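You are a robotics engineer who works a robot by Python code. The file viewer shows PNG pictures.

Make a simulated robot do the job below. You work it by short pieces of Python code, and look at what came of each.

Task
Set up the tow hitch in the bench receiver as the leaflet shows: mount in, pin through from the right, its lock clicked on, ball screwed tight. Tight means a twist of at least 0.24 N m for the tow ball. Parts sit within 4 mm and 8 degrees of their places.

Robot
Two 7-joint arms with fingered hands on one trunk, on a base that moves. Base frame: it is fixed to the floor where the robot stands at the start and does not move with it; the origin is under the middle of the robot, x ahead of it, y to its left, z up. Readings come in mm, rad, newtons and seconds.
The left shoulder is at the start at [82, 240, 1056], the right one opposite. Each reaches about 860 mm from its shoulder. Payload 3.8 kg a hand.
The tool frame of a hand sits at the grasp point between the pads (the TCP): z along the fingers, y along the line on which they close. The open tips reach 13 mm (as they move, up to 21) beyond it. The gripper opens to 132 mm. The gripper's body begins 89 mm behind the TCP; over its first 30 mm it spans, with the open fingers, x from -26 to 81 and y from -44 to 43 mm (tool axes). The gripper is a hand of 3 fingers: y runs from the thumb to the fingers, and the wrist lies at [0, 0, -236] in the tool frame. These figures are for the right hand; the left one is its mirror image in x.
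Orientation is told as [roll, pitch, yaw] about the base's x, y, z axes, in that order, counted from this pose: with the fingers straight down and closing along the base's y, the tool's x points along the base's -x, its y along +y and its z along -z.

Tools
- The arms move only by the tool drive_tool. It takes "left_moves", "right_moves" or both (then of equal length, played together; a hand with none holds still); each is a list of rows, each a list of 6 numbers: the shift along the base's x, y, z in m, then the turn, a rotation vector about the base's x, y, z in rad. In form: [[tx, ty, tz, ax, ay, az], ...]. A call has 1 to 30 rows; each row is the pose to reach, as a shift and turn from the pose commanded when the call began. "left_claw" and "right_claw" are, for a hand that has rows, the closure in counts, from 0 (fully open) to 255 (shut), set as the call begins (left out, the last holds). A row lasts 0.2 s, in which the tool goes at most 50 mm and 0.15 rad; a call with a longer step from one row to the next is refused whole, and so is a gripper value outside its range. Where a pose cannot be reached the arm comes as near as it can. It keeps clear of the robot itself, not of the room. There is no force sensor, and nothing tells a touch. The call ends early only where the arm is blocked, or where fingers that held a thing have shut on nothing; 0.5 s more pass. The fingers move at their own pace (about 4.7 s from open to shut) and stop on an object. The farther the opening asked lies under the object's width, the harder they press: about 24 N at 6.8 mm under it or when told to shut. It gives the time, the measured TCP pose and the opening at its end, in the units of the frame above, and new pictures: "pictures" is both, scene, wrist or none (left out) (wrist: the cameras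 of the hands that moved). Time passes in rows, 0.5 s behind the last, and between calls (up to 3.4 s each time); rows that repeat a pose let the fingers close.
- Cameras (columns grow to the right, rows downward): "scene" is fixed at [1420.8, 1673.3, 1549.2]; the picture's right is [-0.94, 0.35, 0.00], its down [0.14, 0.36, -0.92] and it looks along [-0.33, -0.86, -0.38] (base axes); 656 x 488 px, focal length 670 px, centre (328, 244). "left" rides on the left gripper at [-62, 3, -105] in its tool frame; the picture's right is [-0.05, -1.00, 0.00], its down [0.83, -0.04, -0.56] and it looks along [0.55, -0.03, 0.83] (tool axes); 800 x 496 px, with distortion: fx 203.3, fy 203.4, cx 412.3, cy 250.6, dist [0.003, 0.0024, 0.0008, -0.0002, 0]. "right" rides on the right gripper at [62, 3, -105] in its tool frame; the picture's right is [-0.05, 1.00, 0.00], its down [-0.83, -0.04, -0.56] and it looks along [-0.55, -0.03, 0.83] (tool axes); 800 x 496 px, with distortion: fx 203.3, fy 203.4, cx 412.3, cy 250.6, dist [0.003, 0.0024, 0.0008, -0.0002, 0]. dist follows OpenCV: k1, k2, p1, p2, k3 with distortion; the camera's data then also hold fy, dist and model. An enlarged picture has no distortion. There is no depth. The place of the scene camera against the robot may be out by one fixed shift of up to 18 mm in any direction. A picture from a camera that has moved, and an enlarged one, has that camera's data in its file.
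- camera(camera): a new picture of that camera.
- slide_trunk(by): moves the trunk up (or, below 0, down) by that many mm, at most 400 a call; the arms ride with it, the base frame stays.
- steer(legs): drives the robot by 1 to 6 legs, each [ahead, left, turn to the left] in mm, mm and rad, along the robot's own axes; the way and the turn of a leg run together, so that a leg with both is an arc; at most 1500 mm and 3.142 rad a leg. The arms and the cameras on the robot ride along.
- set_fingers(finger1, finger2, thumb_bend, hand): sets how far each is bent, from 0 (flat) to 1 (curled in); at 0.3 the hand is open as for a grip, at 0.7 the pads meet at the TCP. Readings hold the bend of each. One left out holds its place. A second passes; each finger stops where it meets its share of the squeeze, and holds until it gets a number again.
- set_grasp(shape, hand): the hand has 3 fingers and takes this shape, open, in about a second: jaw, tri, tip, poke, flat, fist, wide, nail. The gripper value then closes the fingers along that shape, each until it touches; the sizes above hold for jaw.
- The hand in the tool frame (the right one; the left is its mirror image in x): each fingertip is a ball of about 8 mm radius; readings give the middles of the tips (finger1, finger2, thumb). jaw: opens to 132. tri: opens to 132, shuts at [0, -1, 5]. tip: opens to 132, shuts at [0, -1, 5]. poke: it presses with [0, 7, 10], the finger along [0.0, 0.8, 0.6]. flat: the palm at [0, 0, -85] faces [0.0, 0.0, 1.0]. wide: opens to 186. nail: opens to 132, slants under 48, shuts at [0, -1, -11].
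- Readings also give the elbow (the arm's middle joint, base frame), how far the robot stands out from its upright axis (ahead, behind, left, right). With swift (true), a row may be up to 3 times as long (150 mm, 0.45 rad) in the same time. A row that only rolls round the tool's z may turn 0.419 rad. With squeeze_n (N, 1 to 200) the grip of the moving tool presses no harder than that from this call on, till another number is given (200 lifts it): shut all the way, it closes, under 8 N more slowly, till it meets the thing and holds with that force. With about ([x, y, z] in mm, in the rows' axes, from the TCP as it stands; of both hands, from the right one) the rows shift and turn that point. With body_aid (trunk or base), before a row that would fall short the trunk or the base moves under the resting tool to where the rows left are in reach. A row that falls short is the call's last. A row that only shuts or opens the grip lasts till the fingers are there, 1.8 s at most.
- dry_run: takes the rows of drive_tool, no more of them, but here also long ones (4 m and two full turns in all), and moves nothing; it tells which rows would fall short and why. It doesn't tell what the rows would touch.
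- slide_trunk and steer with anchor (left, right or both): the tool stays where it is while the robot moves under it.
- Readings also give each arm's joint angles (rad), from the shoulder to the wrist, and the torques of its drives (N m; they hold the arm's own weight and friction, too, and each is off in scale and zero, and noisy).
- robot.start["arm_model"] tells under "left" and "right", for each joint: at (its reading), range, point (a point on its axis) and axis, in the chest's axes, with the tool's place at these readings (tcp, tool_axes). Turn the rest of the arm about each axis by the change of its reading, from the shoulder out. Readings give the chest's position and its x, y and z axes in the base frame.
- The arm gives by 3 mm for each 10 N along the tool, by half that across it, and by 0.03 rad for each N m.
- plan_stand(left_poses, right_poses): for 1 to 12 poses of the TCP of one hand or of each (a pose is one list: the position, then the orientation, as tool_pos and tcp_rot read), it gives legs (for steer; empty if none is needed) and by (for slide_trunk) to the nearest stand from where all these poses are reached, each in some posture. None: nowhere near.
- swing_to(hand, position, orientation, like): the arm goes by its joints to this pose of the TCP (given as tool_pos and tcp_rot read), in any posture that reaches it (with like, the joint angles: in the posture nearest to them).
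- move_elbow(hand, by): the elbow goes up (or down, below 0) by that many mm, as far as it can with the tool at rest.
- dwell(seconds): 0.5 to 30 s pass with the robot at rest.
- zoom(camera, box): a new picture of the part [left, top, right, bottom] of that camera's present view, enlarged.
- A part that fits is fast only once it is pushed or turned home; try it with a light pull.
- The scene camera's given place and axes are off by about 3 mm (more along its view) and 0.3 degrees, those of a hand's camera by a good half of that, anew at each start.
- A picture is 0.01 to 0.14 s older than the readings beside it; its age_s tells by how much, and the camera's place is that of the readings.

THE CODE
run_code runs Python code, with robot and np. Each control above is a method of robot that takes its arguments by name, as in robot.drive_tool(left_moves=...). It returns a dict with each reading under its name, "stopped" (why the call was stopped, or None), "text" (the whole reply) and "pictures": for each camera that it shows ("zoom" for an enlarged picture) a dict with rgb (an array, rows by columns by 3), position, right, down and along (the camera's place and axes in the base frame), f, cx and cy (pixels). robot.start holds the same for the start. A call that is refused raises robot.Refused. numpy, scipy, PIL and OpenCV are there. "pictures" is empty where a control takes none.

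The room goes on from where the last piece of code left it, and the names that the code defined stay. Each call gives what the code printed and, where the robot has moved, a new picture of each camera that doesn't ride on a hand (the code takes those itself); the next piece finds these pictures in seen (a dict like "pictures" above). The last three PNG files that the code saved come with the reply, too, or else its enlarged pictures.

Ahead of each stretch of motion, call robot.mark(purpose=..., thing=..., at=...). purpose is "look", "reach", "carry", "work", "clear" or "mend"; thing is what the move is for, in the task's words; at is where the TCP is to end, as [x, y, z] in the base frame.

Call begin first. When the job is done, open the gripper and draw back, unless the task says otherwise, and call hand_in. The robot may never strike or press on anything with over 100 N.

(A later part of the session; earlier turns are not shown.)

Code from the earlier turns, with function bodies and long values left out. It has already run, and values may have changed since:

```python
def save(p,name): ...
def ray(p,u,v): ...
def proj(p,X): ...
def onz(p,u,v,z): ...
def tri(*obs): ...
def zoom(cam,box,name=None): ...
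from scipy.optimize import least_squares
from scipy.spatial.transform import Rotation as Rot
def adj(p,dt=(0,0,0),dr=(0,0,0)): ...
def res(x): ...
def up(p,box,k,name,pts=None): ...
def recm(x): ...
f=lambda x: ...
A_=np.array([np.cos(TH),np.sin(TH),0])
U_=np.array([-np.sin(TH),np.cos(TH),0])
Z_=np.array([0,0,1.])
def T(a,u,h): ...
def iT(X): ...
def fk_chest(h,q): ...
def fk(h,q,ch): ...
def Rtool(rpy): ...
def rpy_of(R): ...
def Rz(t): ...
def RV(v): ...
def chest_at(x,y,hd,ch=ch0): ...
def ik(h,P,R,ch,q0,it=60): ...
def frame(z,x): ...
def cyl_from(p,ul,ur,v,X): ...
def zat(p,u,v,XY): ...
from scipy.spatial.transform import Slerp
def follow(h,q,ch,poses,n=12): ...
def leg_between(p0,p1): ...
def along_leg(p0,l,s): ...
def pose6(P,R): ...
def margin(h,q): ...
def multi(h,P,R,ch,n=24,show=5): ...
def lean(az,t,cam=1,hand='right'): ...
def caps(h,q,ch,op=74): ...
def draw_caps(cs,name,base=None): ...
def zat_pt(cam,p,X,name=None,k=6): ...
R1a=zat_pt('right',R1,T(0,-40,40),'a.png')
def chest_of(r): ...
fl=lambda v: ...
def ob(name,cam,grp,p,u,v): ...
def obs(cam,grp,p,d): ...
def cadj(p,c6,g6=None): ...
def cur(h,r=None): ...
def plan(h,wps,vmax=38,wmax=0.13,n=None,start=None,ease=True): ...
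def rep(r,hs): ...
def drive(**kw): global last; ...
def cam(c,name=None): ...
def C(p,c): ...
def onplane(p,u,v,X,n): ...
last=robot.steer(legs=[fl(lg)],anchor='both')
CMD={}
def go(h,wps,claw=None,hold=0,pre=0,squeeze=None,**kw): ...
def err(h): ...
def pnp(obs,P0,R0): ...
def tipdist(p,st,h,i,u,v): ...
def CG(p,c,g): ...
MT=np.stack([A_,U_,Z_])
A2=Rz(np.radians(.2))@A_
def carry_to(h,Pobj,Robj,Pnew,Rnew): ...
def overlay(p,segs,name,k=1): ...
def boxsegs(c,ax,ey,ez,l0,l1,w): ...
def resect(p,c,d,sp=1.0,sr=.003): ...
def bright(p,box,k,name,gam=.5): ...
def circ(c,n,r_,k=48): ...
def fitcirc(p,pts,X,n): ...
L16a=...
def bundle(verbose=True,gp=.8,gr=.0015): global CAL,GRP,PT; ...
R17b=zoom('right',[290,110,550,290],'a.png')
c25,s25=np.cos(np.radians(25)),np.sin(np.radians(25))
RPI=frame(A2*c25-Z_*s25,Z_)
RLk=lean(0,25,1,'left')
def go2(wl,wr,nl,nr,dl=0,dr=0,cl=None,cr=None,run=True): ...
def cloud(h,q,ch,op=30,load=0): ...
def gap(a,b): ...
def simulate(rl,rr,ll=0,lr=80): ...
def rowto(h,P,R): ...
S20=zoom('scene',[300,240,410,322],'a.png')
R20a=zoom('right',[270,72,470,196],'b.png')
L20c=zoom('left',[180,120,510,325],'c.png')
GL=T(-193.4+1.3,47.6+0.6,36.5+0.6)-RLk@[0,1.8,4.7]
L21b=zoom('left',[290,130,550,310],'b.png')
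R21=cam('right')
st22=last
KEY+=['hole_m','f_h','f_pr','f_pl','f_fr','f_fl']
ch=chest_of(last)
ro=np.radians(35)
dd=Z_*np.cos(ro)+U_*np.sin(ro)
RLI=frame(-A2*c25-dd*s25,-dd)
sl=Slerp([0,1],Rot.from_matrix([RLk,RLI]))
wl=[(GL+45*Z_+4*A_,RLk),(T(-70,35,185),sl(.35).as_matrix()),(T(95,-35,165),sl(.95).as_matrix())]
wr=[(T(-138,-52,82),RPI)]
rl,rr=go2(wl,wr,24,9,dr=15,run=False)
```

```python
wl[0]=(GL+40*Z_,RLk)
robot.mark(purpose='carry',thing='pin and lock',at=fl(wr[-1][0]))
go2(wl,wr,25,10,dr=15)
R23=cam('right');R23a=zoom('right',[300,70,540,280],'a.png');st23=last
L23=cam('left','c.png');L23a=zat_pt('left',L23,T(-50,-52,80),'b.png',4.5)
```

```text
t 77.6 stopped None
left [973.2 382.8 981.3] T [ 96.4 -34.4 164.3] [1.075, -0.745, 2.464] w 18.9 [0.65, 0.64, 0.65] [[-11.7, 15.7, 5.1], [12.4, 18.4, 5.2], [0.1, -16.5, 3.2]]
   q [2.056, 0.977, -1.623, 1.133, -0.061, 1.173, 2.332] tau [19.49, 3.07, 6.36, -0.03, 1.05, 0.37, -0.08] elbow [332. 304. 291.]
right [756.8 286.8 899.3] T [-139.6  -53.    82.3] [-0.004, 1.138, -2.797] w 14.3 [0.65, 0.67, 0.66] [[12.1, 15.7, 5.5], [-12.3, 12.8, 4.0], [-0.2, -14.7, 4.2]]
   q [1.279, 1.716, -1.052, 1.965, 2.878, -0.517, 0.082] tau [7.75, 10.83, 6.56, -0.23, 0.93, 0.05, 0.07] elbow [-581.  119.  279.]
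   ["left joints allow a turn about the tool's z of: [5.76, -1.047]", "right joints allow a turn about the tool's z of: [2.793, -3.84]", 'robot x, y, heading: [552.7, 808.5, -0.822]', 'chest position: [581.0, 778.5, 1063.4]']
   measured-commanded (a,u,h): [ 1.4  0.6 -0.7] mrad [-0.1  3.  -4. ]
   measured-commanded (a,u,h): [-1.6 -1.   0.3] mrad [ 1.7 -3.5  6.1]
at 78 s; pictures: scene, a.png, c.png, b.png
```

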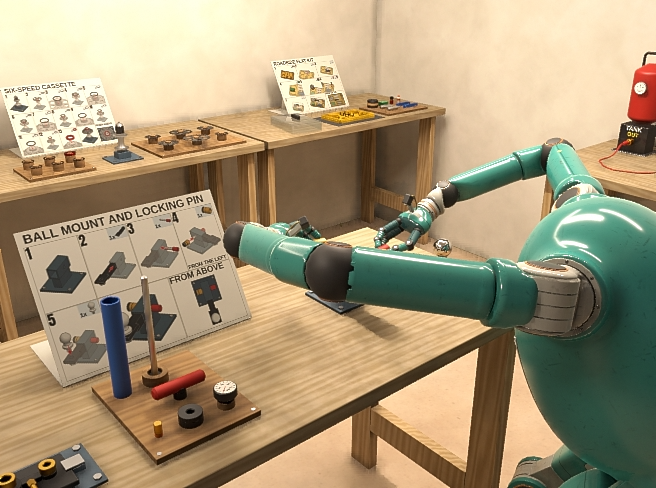

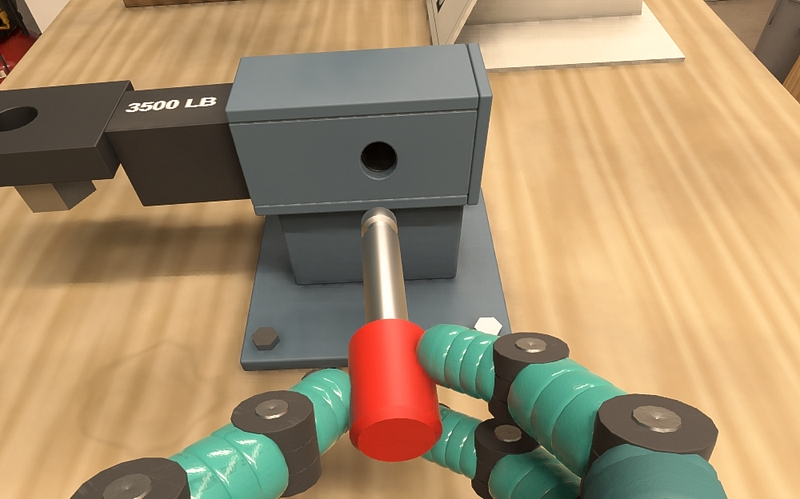

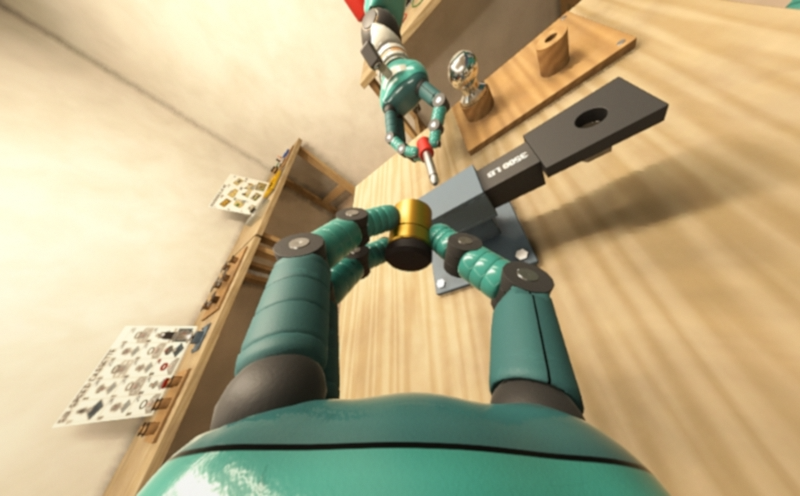

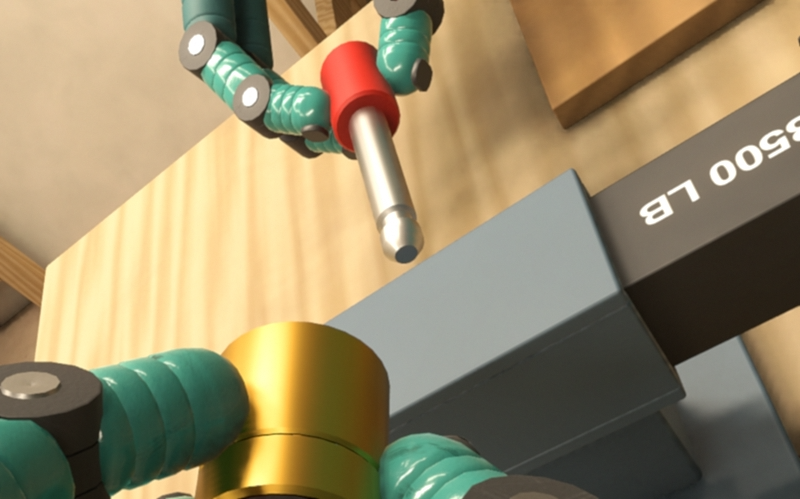

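```python
R23b=zoom('right',[350,145,480,275],'a.png')
L23b=zat_pt('left',L23,T(-85,-52,82),'b.png',7)
L23c=zoom('left',[400,60,700,310],'c.png')
```

```text
at 78 s; pictures: a.png, b.png, c.png
```

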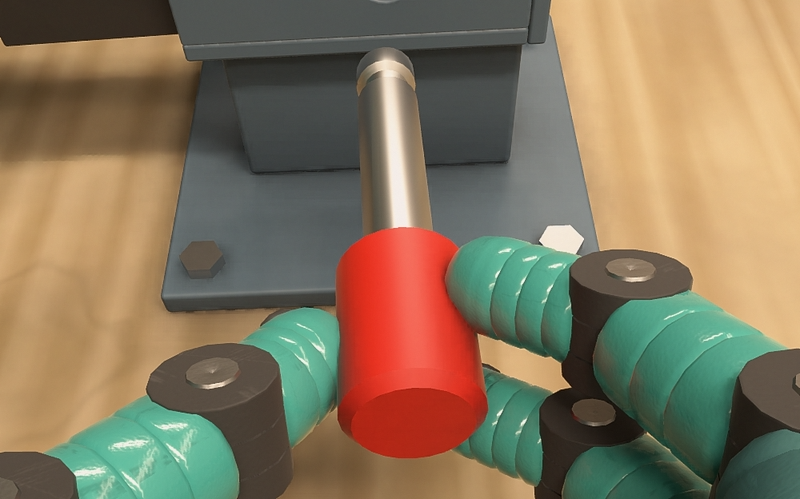

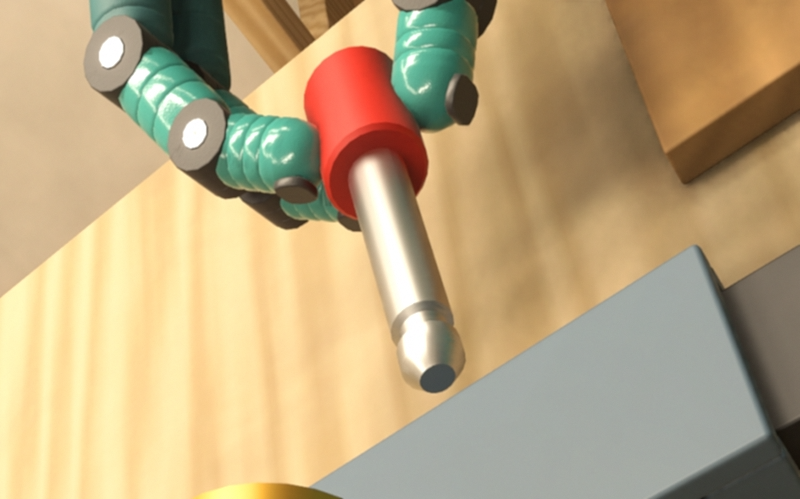

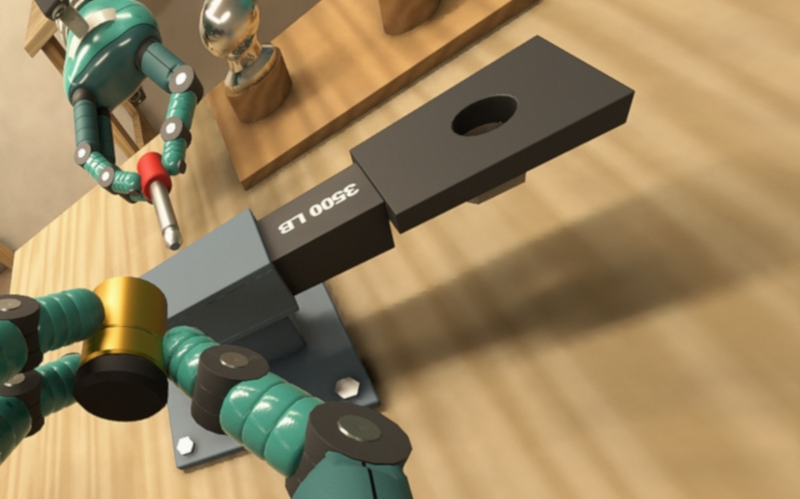

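```python
R23d=zat_pt('right',R23,T(75,-35,165),'a.png',7)
L23d=zoom('left',[345,190,478,280],'b.png')
S23=zoom('scene',[295,205,405,287],'c.png')
```

```text
at 78 s; pictures: a.png, b.png, c.png
```

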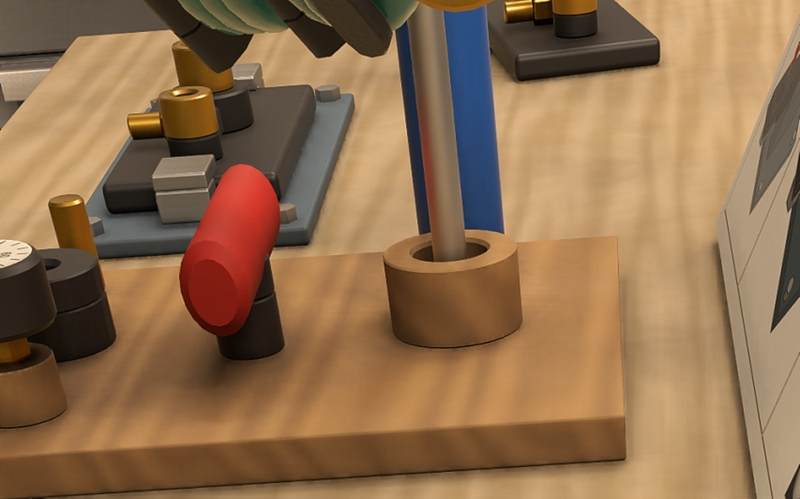

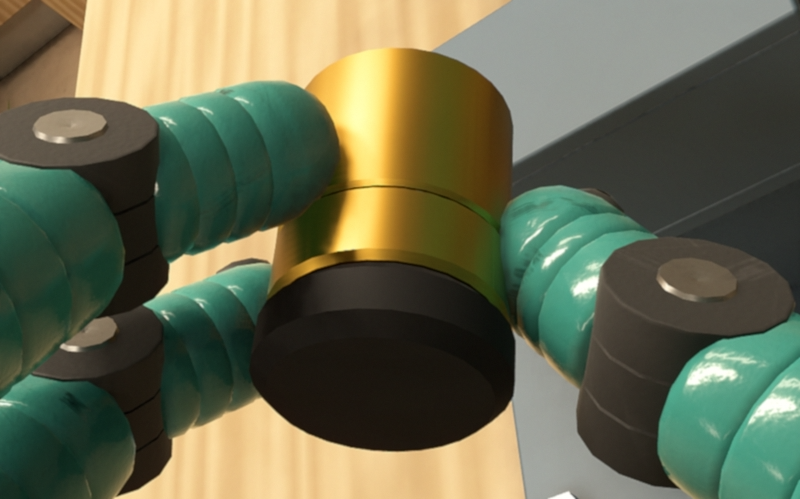

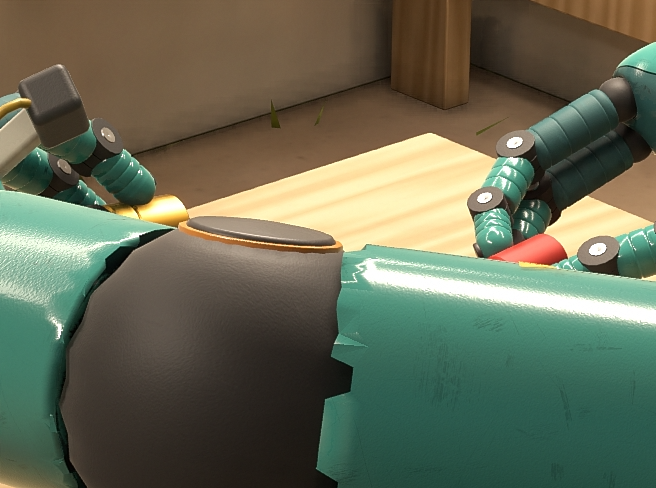

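```python
obs('r','r23',R23a,dict(t_pf_top=(240,58),t_mf_top=(226,110),t_mb_top=(492,94),t_pb_top=(478,42),t_mf_bot=(255,216),hole_m=(379,160),f_pr=(130,80),f_pl=(96,148)))
obs('r','r23',R23b,dict(b_mf=(202,256),b_mb=(561,239)))
obs('l','l23',L23c,dict(t_pf_bot=(299,309),f_pl=(350,150),f_pr=(396,218),f_fr=(634,92),f_fl=(537,35),f_h=(484,114),b_pf=(347,390),b_pb=(184,446)))
obs('l','l23',L23b,dict(t_mf_top=(697,243),t_pf_top=(771,432),trayc3=(666,152)))
bundle(KEY)
def axfit(items,P0,d0,ex0={},prior={}):
    d0=np.array(d0,float);e1=np.cross(d0,[.1,.2,.97]if abs(d0[2])<.8 else[1,0,0]);e1/=np.linalg.norm(e1);e2=np.cross(d0,e1);ks=list(ex0)
    def un(x):
        d=d0+x[3]*e1+x[4]*e2;return x[:3],d/np.linalg.norm(d),dict(zip(ks,x[5:]))
    def f(x):
        P,d,ex=un(x);g=lambda v:ex[v] if isinstance(v,str) else v;out=[]
        for kind,p,par,pts in items:
            for u,v in pts:
                if kind=='pt': out+=list(proj(p,P+g(par)*d)[0]-[u,v])
                elif kind=='sil':
                    o,r_=ray(p,u,v);n=np.cross(r_,d);n/=np.linalg.norm(n);out.append((abs((P-o)@n)-g(par))*p['f']/np.linalg.norm(P-o))
                elif kind=='sph':
                    o,r_=ray(p,u,v);c=P+g(par[0])*d;out.append((np.linalg.norm(np.cross(c-o,r_))-g(par[1]))*p['f']/np.linalg.norm(c-o))
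                else:
                    uv=proj(p,circ(P+g(par[0])*d,d,g(par[1]),181));i=np.argmin(np.linalg.norm((uv[1:]+uv[:-1])/2-[u,v],axis=1));t=uv[i+1]-uv[i];t/=np.linalg.norm(t);w=np.array([u,v])-uv[i];out.append(t[0]*w[1]-t[1]*w[0])
        return np.array(out+[(ex[k]-ex0[k])/s_ for k,s_ in prior.items()])
    s=least_squares(f,np.r_[P0,0,0,list(ex0.values())],x_scale='jac',diff_step=None);P,d,ex=un(s.x)
    print('res',s.fun.round(1));print({k:round(float(v),2) for k,v in ex.items()},'sd',np.sqrt(np.diag(np.linalg.pinv(s.jac.T@s.jac)))[:5].round(3));return P,d,ex
pr,pl=CG(R23b,'r','r23'),CG(L23b,'l','l23')
Pp,dp,ex=axfit([('pt',pl,'L',[(437,378)]),('sil',pl,'r',[(357,215),(390,325),(415,195),(450,310)]),('sil',pr,'r',[(358,100),(363,232),(417,95),(432,228)]),
 ('pt',pr,'H',[(414,423)]),('sil',pr,'R',[(336,280),(337,400),(486,395)]),('sil',pl,'R',[(305,105),(428,160)]),('circ',pr,(-1,'R'),[(397,227.5),(360,238),(435,233)]),
 ('circ',pl,(-1,'R'),[(428,165),(321,185),(340,215),(385,123)]),('circ',pr,('L',3.3),[(385,47)]),('circ',pl,('H2','R'),[(357,46),(320,62)])],T(-122,-52,80),A_,dict(L=66,r=6.35,R=11.9,H=-30,H2=-28),dict(r=.1,R=.2,H=.5,H2=.5))
print('base',iT(Pp),'tip',iT(Pp+ex['L']*dp),'dir',MT@dp)
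sg=[circ(Pp+s_*dp,dp,r_) for s_,r_ in[(ex['L'],3.3),(ex['L']-6,6.35),(-1,ex['R']),(ex['H2'],ex['R'])]]
overlay(pr,sg,'a.png');overlay(pl,sg,'b.png')
```

```text
cost 110.71825112857906 248
s [-10.807  -6.088   9.787] [-1.462  1.073  0.07 ]
r [-0.263 -0.964 -2.138] [ 0.979  1.415 -1.855]
l [-0.666 -0.122 -1.958] [ 0.739 -2.652 -0.361]
l0 [-0.309  0.789  0.206] [ 1.125  0.393 -0.312]
l11 [ 0.404 -0.045 -0.357] [-0.654 -0.144  0.505]
l16 [ 0.441 -0.812 -0.188] [-0.416 -0.116 -0.682]
l2 [-0.283  0.904  0.008] [ 0.442 -1.203 -0.455]
l20 [-0.335  0.186  0.247] [0.744 0.501 0.305]
l21 [-0.212 -0.015  0.24 ] [-0.356 -0.018 -0.256]
l23 [-0.365  0.767 -0.216] [0.955 0.084 0.208]
r0 [ 0.594 -0.13   0.151] [-0.76  -0.238  0.964]
r1 [-1.044 -0.499 -0.043] [-0.513 -0.245  0.489]
r11 [ 0.52  -0.53  -0.821] [ 0.645 -0.02  -0.633]
r16 [0.898 0.456 0.142] [-0.355 -0.298 -0.556]
r17 [ 0.546 -0.387 -0.721] [-0.004 -0.337  0.189]
r2 [-0.859 -0.409  0.177] [-0.209  0.781  0.959]
r20 [ 0.136 -0.711  0.002] [-0.632 -0.64   0.181]
r23 [-0.234  0.634  1.298] [ 1.459  0.095 -0.236]
pin        [616.2 449.4 927.1] [-218.3  147.   110.1] [1.4, 1.0, 0.9, 0.6, 0.8, 0.3]
screw      [499.7 466.8 830.9] [-322.4  202.1   13.9] [1.2, 0.2, 0.9, 0.9, 1.4, 0.4]
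b_pf       [920.9 406.5 831.5] [55.   5.4 14.5] [2.7, 2.7, 0.8, 1.6, 0.8, 1.0, 3.5]
b_mf       [821.3 371.2 830.7] [-50.8   5.1  13.7] [0.6, 1.7, 1.1, 0.7, 0.2, 0.6, 0.8, 0.6]
b_pb       [956.6 306.6 830.7] [  55.4 -100.7   13.7] [0.2, 1.1, 0.6, 1.0, 0.8, 0.7]
t_pf_top   [892.3 393.2 915. ] [23.5  2.3 98. ] [1.6, 0.8, 1.7, 1.5, 0.4, 0.3, 0.2, 0.5, 1.5]
t_mf_top   [852.3 378.8 914.9] [-19.    2.   97.9] [1.3, 0.7, 0.3, 1.1, 0.7, 0.2, 1.0, 1.3, 1.1]
t_pb_top   [924.5 302.4 915.3] [ 23.7 -94.   98.3] [0.4, 0.6, 0.4, 0.3, 0.6, 0.5]
t_mb_top   [884.3 288.  915.4] [-19.  -94.2  98.4] [1.6, 1.1, 0.7, 0.2, 0.7, 0.1, 0.5]
hole_p     [910.2 340.6 893.3] [ 22.9 -53.2  76.3] [0.7, 0.6, 0.3, 0.0]
b_mb       [856.5 271.7 831.3] [ -50.6 -100.4   14.3] [0.1, 0.8, 0.5, 0.3, 0.3]
screw2     [640.7 516.4 830.9] [-172.9  202.1   13.9] [1.0, 1.1, 0.4, 1.1, 0.5, 0.4]
lock       [672.7 363.4 868.9] [-193.5   47.2   51.9] [1.4, 1.2, 1.1, 1.2, 1.2, 0.6, 0.5]
ball       [624.3 335.5 904.4] [-248.4   37.    87.4] [1.1, 0.9]
trayc3     [719.6 322.  829.7] [-163.1   -7.5   12.7] [0.7, 1.0, 0.2, 0.3, 0.5, 0.2, 0.5, 0.5, 0.6]
hole_m     [870.6 327.3 894.1] [-18.9 -52.6  77.1] [0.3, 0.5, 0.3]
f_pr       [879.  441.7 907.9] [27.1 52.5 90.9] [0.7, 1.8, 2.7, 0.5, 3.3]
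f_pl       [830.7 424.6 907.8] [-24.2  52.4  90.8] [1.3, 1.7, 0.5, 1.8, 0.1]
f_h        [840.8 472.5 907.6] [ 1.2 94.2 90.6] [0.3, 1.1, 0.8]
f_fr       [854.5 508.7 906.3] [ 26.3 123.9  89.3] [0.5, 0.8, 0.2]
f_fl       [806.1 491.4 906.5] [-25.2 123.6  89.5] [0.2, 0.3, 0.3]
res [-0.4  0.4  0.3 -2.   0.2 -0.5  0.1  1.1 -0.1 -0.9  0.1 -1.  -0.3  0.3 -1.4 -1.9 -2.1  0.1 -1.4  1.2 -1.1  2.7  2.6 -2.7 -0.4  0.5  1.7 -0.7 -1.7 -2.6 -2.6]
{'L': 65.54, 'r': 6.28, 'R': 11.56, 'H': -31.29, 'H2': -29.28} sd [0.13  0.071 0.117 0.002 0.003]
base [-118.713  -54.675   80.249] tip [-53.339 -52.157  76.353] dir [ 0.997  0.038 -0.059]
at 78 s; pictures: a.png, b.png
```

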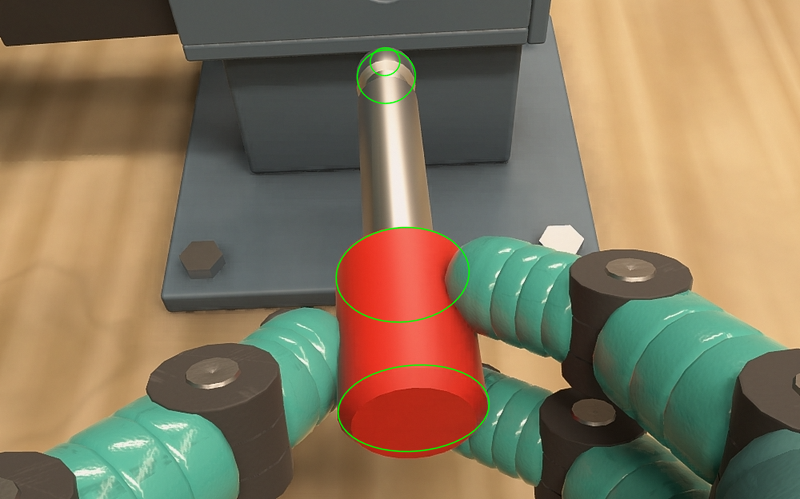

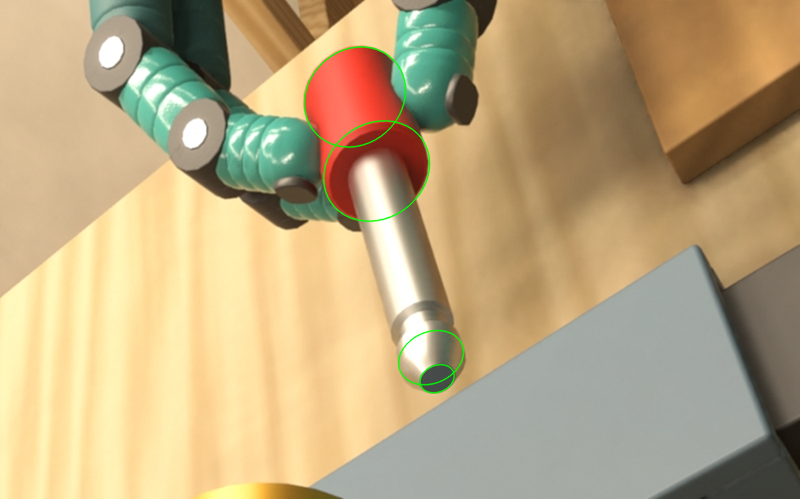

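```python
HM=T(-19.0,-52.85,76.8);HP=T(23.5,-52.8,76.6)
def align(d0,d1):
    v=np.cross(d0,d1);s_=np.linalg.norm(v);return RV(v/s_*np.arcsin(s_)) if s_>1e-9 else np.eye(3)
LP=ex['L'];tip=Pp+LP*dp
Pc,Rc=carry_to('right',tip,np.eye(3),HM-4*A2,align(dp,A2))
pcam=pr;pin_in_cam=(np.stack([pcam[k] for k in('right','down','along')])@(tip-pcam['position']),np.stack([pcam[k] for k in('right','down','along')])@dp)
d=robot.dry_run(right_moves=[rowto('right',Pc,Rc),rowto('right',Pc+35*A2,Rc),rowto('right',Pc+70*A2,Rc)])['text'];print(d)
assert d.startswith('every')
robot.mark(purpose='carry',thing='pin',at=fl(Pc+69.5*A2))
go('right',[(Pc,Rc)],vmax=13,wmax=.04)
R24=cam('right');R24a=zoom('right',[300,90,540,280],'a.png');R24b=zat_pt('right',R24,HM,'b.png',6)
```

```text
every row is in reach
right fingertips at the last pose, as now bent (base frame): [[864.0, 312.0, 903.0], [854.0, 311.0, 882.0], [849.0, 339.0, 893.0]]
t 78.9 stopped None
right [784.4 299.3 894.5] T [-109.5  -50.4   77.5] [0.003, 1.195, -2.833] w 14.3 [0.65, 0.67, 0.66] [[12.1, 15.7, 5.5], [-12.3, 12.8, 4.0], [-0.2, -14.7, 4.2]]
   q [1.126, 1.606, -0.887, 1.986, 2.768, -0.403, 0.166] tau [8.46, 11.25, 6.62, 0.17, 0.95, 0.19, 0.13] elbow [-575.  109.  248.]
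   ["right joints allow a turn about the tool's z of: [2.793, -3.84]", 'robot x, y, heading: [552.7, 808.5, -0.822]', 'chest position: [581.6, 779.0, 1065.9]']
   measured-commanded (a,u,h): [-1.6 -0.7  0.2] mrad [-2.2 -1.  -1.3]
at 79 s; pictures: scene, a.png, b.png
```

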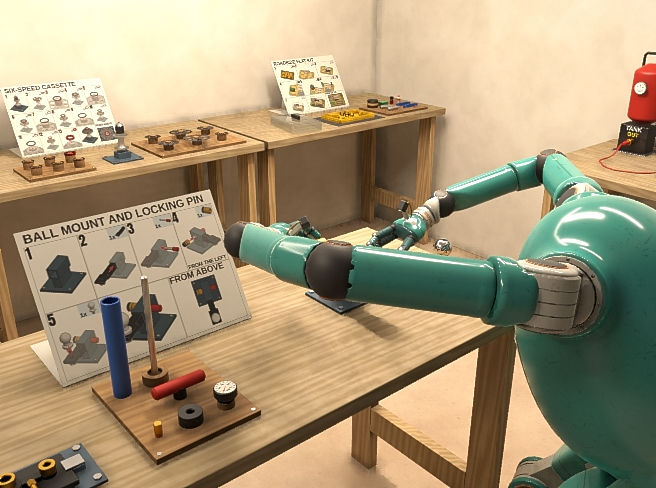

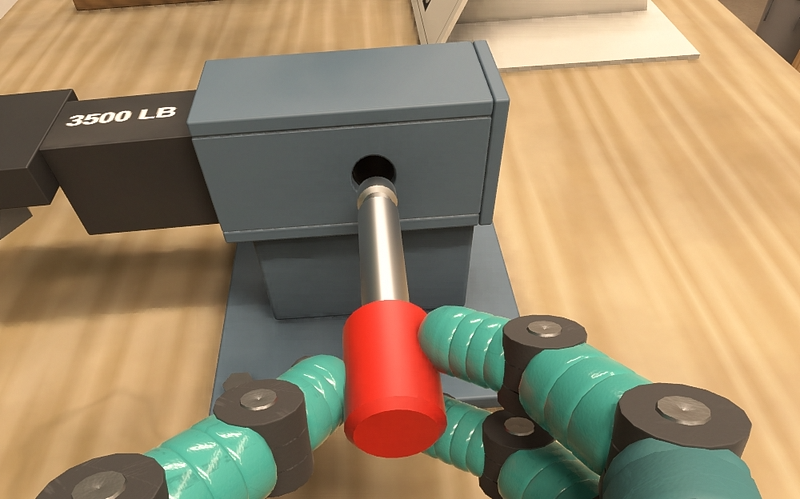

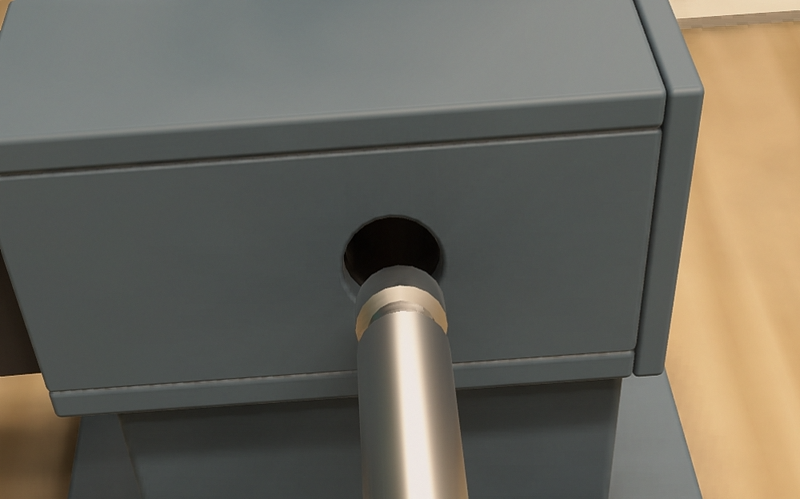

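```python
def resect2(lst,c,sp=1.0,sr=.002):
    qs=[(C(p,c),d) for p,d in lst]
    f=lambda x:np.concatenate([proj(adj(q,x[:3],x[3:]),PT[k] if isinstance(k,str) else k)[0]-uv for q,d in qs for k,uv in d.items()]+[x[:3]/sp,x[3:]/sr])
    s=least_squares(f,np.zeros(6),x_scale=[1,1,1,.003,.003,.003]);print('resect',s.x[:3].round(2),(s.x[3:]*1000).round(1),'res',s.fun[:-6].round(1));return s.x
g=resect2([(R24a,dict(t_pf_top=(205,61),t_mf_top=(187,124),t_pb_top=(486,40),f_pr=(73,89))),(R24b,dict(hole_m=(393.5,264),t_mb_top=(704,92),t_mf_bot=(55,417)))],'r')
p=adj(C(R24b,'r'),g[:3],g[3:]);M=np.stack([p[k] for k in('right','down','along')]);Mi=np.linalg.inv(M)
tip=p['position']+Mi@pin_in_cam[0];dp=Mi@pin_in_cam[1];print(iT(tip),MT@dp)
overlay(p,[circ(tip,dp,3.3),circ(tip-6*dp,dp,6.35),circ(HM,A2,7.2)],'a.png')
```

```text
resect [ 0.63 -0.59  0.5 ] [-1.6 -0.6 -0.5] res [-0.1  0.4 -0.4 -0.2 -0.3  0.5 -0.1  0.1 -0.6  3.3  0.3 -2.   0.8 -1.7]
[-23.169 -53.342  76.456] [ 1.    -0.001 -0.004]
at 79 s; pictures: a.png
```

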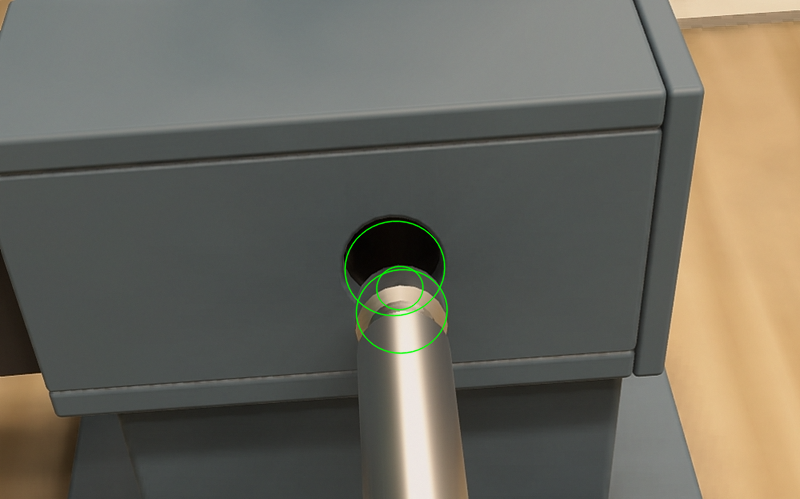

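```python
Pc,Rc=carry_to('right',tip,np.eye(3),tip+0.7*U_+0.8*Z_,align(dp,A2))
robot.mark(purpose='work',thing='pin',at=fl(Pc+70*A2))
go('right',[(Pc+2*A2,Rc),(Pc+8*A2,Rc),(Pc+28*A2,Rc)],vmax=6)
lag=(CMD['right'][0]-cur('right')[0])@A2
R25=cam('right');R25a=zoom('right',[280,90,560,290],'a.png')
if lag<4:
    go('right',[(Pc+64*A2,Rc)],vmax=7)
R26=cam('right');R26a=zoom('right',[280,90,560,290],'b.png')
L26=cam('left');L26a=zoom('left',[330,130,580,300],'c.png')
```

```text
t 80.7 stopped None
right [810.9 310.2 894.6] T [-80.8 -48.9  77.6] [0.003, 1.192, -2.822] w 14.2 [0.65, 0.67, 0.66] [[12.1, 15.7, 5.5], [-12.3, 12.8, 4.0], [-0.2, -14.7, 4.2]]
   q [1.143, 1.515, -0.834, 1.976, 2.499, -0.396, 0.426] tau [9.25, 9.91, 6.65, 0.61, 0.82, 0.49, 0.1] elbow [-560.   96.  224.]
   ["right joints allow a turn about the tool's z of: [2.793, -3.84]", 'robot x, y, heading: [552.7, 808.5, -0.822]', 'chest position: [581.3, 778.1, 1063.6]']
   measured-commanded (a,u,h): [-1.   0.3 -0.2] mrad [-2.1  5.6  5.5]
t 82.6 stopped None
right [844.1 323.3 894.8] T [-45.2 -47.6  77.8] [0.003, 1.194, -2.822] w 14.2 [0.65, 0.67, 0.66] [[12.1, 15.7, 5.5], [-12.3, 12.8, 4.0], [-0.2, -14.7, 4.2]]
   q [1.3, 1.442, -0.972, 1.96, 2.365, -0.34, 0.576] tau [9.57, 8.64, 6.89, 0.07, 0.75, 0.62, 0.06] elbow [-534.   75.  222.]
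   ["right joints allow a turn about the tool's z of: [2.793, -4.014]", 'robot x, y, heading: [552.7, 808.5, -0.822]', 'chest position: [581.3, 778.1, 1063.6]']
   measured-commanded (a,u,h): [-1.3  1.5  0. ] mrad [-2.2  3.6  5.5]
at 83 s; pictures: scene, a.png, b.png, c.png
```

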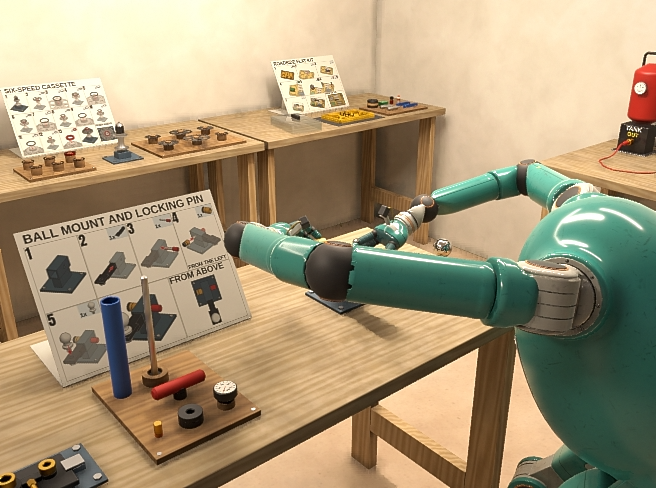

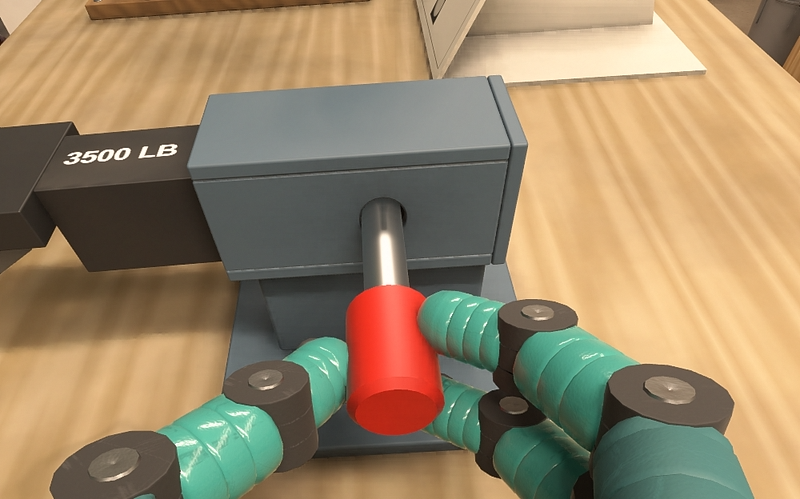

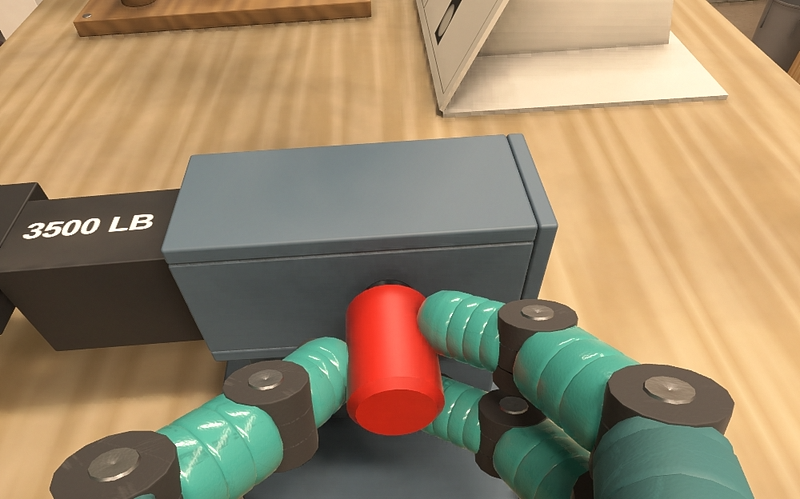

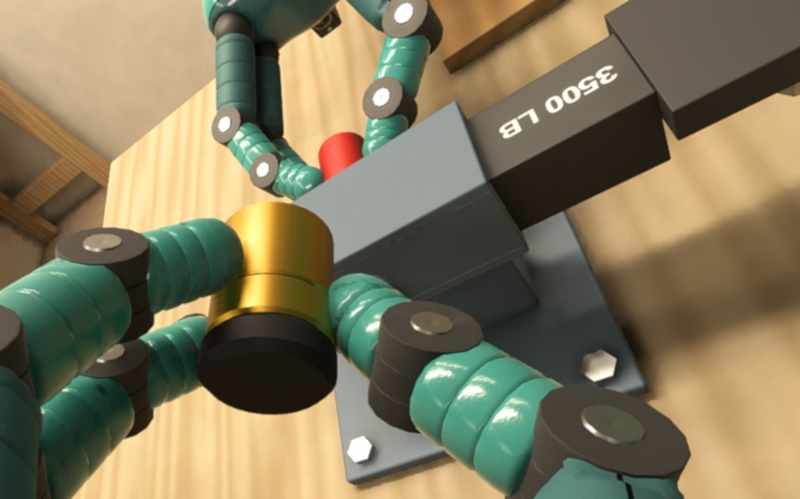

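```python
p=CG(L21b,'l','l21');Lb=T(-193.5,47.2,12.7)
def s_of(p,P,d,r_,u,v,near=True):
    o,w=ray(p,u,v);a=np.cross(w,d);b=np.cross(o-P,d);A,B,Cc=a@a,2*a@b,b@b-r_*r_;t=(-B+(-1 if near else 1)*np.sqrt(B*B-4*A*Cc))/(2*A);return (o+t*w-P)@d
def r_of(p,P,d,u,v):
    o,w=ray(p,u,v);n=np.cross(w,d);return abs((P-o)@n)/np.linalg.norm(n)
print([round(r_of(p,Lb,Z_,*uv),2) for uv in[(321,225),(432,228),(316,290),(435,292),(307,340),(439,345)]])
print([round(s_of(p,Lb,Z_,r_,*uv),2) for r_,uv in[(13.7,(376,184)),(13.4,(374,255)),(14.3,(373,294)),(14.3,(373,319)),(12,(373,334))]])
p=CG(L23d,'l','l23');pL,RL_=cur('left',st23)
items=[('circ',p,(0.5,'R'),[(402,48),(330,67),(480,75),(508,108)]),('sil',p,'R',[(513,135),(512,195),(277,232),(272,275)]),('circ',p,('s1','R'),[(385,187),(470,205),(320,197)]),
('circ',p,('s2','Rc'),[(385,261),(300,276),(480,292)]),('circ',p,('s3','Rc'),[(250,362),(515,372),(385,310),(300,320),(470,331)]),('circ',p,('s4','Rt'),[(385,451),(385,337)])]
Pl,dl_,exl=axfit(items,pL-28*A_,A_,dict(R=13.7,s1=18.5,s2=29,s3=36,s4=39,Rc=14.3,Rt=12),dict(R=.03,s1=.3,s2=.3,s3=.5,s4=.15,Rc=.1,Rt=.3))
print(iT(Pl),MT@dl_,'in tool',RL_.T@(Pl-pL),RL_.T@dl_)
p22,R22=cur('left',st22);print('at pick',R22.T@(Lb-p22),R22.T@Z_)
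```

```text
[np.float64(13.71), np.float64(13.46), np.float64(13.34), np.float64(13.67), np.float64(14.17), np.float64(14.15)]
[np.float64(1.48), np.float64(21.76), np.float64(32.32), np.float64(38.17), np.float64(40.14)]
res [ 2.6 -0.7  0.1 -0.5 -0.1 -0.2  0.  -1.1 -2.   0.7 -1.1  1.6 -1.  -3.   1.7  1.   0.3 -0.7  0.  -0.1  2.2 -0.5  5.1  4.6  0.1 -3.1  0.5  3.4]
{'R': 13.68, 's1': 20.02, 's2': 30.39, 's3': 36.04, 's4': 38.54, 'Rc': 14.35, 'Rt': 13.01} sd [0.268 0.252 0.263 0.005 0.007]
[ 68.8   -37.883 159.429] [ 0.99  -0.131  0.044] in tool [-5.162  2.012 27.658] [ 0.436  0.038 -0.899]
at pick [-8.766  0.882 26.494] [ 0.427  0.001 -0.904]
at 83 s; pictures: none, as the robot has not moved
```

```python
LD=dict(R=13.55,s1=20.3,s2=30.9,s3=36.8,s4=38.9,Rc=14.18,Rt=12.5)
Pl,dl_,exl=axfit(items,pL-28*A_,A_,LD,dict(R=.03,s1=.4,s2=.4,s3=.5,s4=.3,Rc=.1,Rt=.6));print('in tool',RL_.T@(Pl-pL),RL_.T@dl_)
lt=(RL_.T@(Pl-pL)+[-8,1.2,26.6])/2;ld=RL_.T@dl_
Rn=align(RLI@ld,A2)@RLI;Pn=HP+46*A2-Rn@lt;print(iT(Pn))
Pr,Rr=CMD['right']
wl=[(Pn,Rn)];wr=[(Pr+7.0*A2-0.5*U_,Rr)]
rl,rr=go2(wl,wr,5,3,run=False);d=robot.dry_run(left_moves=rl,right_moves=rr)['text'];print(d)
assert d.startswith('every')
robot.mark(purpose='carry',thing='lock',at=fl(Pn-45*A2))
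go2(wl,wr,5,3)
R27=cam('right');R27a=zoom('right',[280,90,560,290],'a.png');R27b=zat_pt('right',R27,HP+46*A2,'b.png',6);st27=last
L27=cam('left');L27a=zoom('left',[290,90,570,290],'c.png')
```

```text
res [ 1.4 -0.7 -0.5 -0.3  0.1 -0.2  0.4 -1.  -1.6  1.5 -0.1  1.8 -0.2 -2.2  0.9  0.8 -0.1 -0.4  0.1 -0.2  0.1 -0.2  0.9  0.7 -0.  -0.7  0.7 -0.2]
{'R': 13.54, 's1': 20.67, 's2': 31.19, 's3': 36.79, 's4': 38.69, 'Rc': 14.25, 'Rt': 12.37} sd [0.348 0.309 0.316 0.006 0.008]
in tool [-5.354  1.981 26.94 ] [ 0.409  0.039 -0.912]
[ 96.559 -47.593  79.065]
every row is in reach
left fingertips at the last pose, as now bent (base frame): [[972.0, 360.0, 912.0], [985.0, 351.0, 895.0], [969.0, 381.0, 885.0]]
right fingertips at the last pose, as now bent (base frame): [[865.0, 312.0, 904.0], [855.0, 312.0, 882.0], [850.0, 340.0, 893.0]]
t 84.0 stopped None
left [976.5 369.  895. ] T [ 94.9 -48.5  78. ] [1.068, -0.86, 2.59] w 17.3 [0.65, 0.64, 0.65] [[-11.7, 15.7, 5.1], [11.9, 17.1, 5.0], [0.4, -16.6, 3.4]]
   q [1.888, 0.918, -1.616, 1.103, -0.014, 1.056, 2.293] tau [19.47, 4.26, 6.44, 0.66, 1.07, 0.47, -0.01] elbow [328. 300. 242.]
right [850.2 323.5 894.7] T [-39.4 -49.4  77.7] [0.001, 1.196, -2.825] w 14.2 [0.65, 0.67, 0.66] [[12.1, 15.7, 5.5], [-12.3, 12.8, 4.0], [-0.2, -14.7, 4.2]]
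   q [1.328, 1.428, -0.997, 1.953, 2.342, -0.332, 0.6] tau [10.3, 8.41, 7.27, 0.94, 0.85, 0.84, 0.01] elbow [-527.   66.  220.]
   ["left joints allow a turn about the tool's z of: [5.76, -1.047]", "right joints allow a turn about the tool's z of: [2.793, -4.014]", 'robot x, y, heading: [552.7, 808.5, -0.822]', 'chest position: [581.0, 778.0, 1063.6]']
   measured-commanded (a,u,h): [-1.7 -0.9 -1.1] mrad [1.4 0.9 1.4]
   measured-commanded (a,u,h): [-2.5  0.2 -0.1] mrad [-1.5  1.6  4.3]
at 84 s; pictures: scene, a.png, b.png, c.png
```

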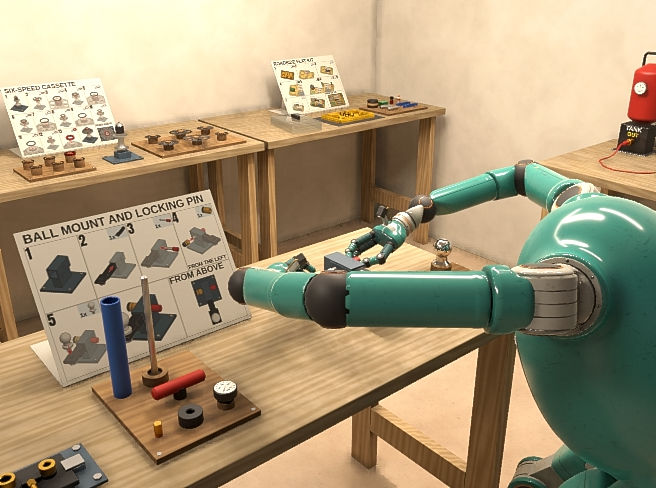

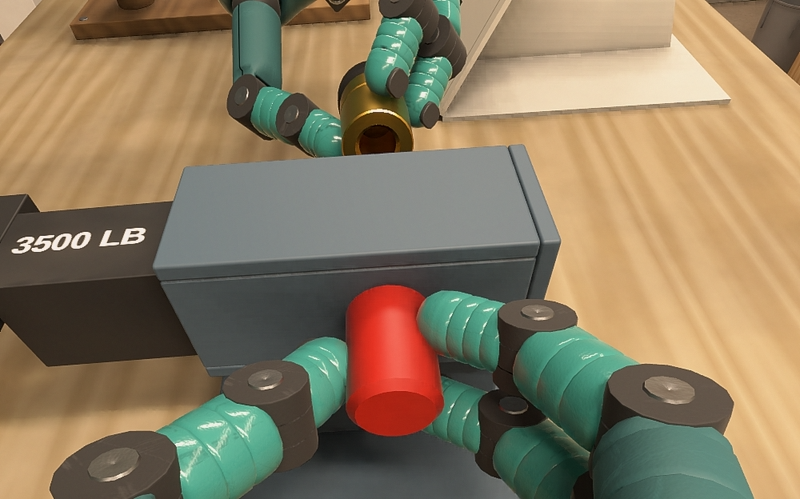

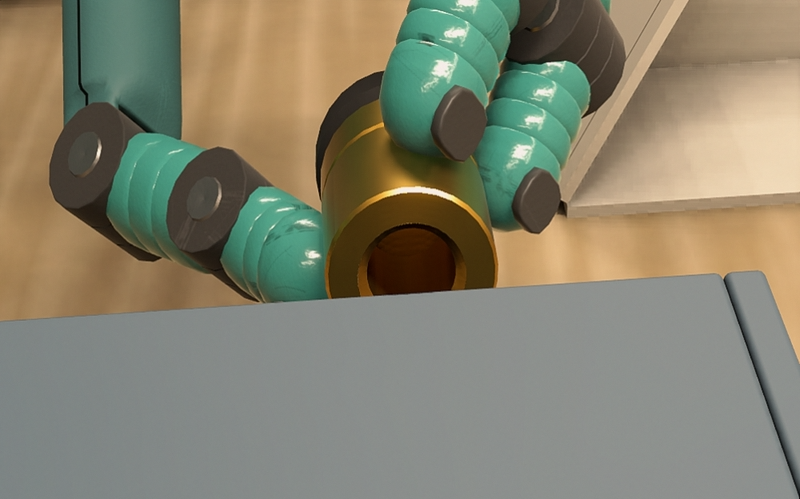

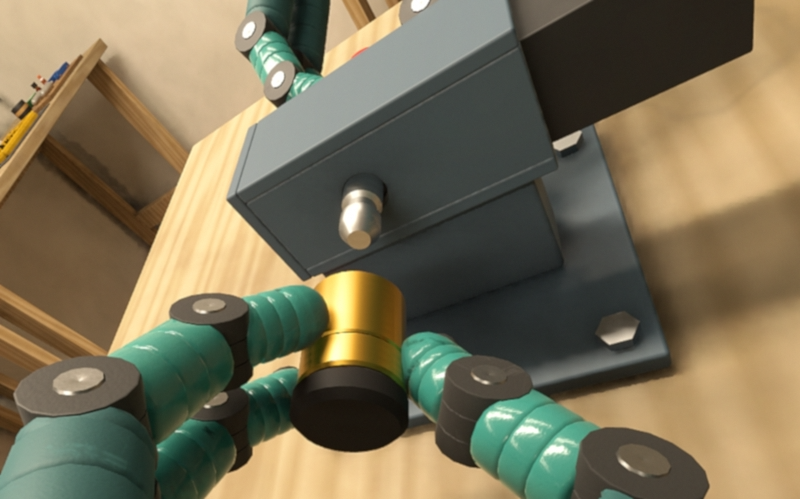

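```python
L27b=zoom('left',[350,150,500,280],'a.png');L27c=zoom('left',[335,75,510,210],'b.png')
up(R27b,(300,60,520,310),4,'c.png')
```

```text
at 84 s; pictures: a.png, b.png, c.png
```

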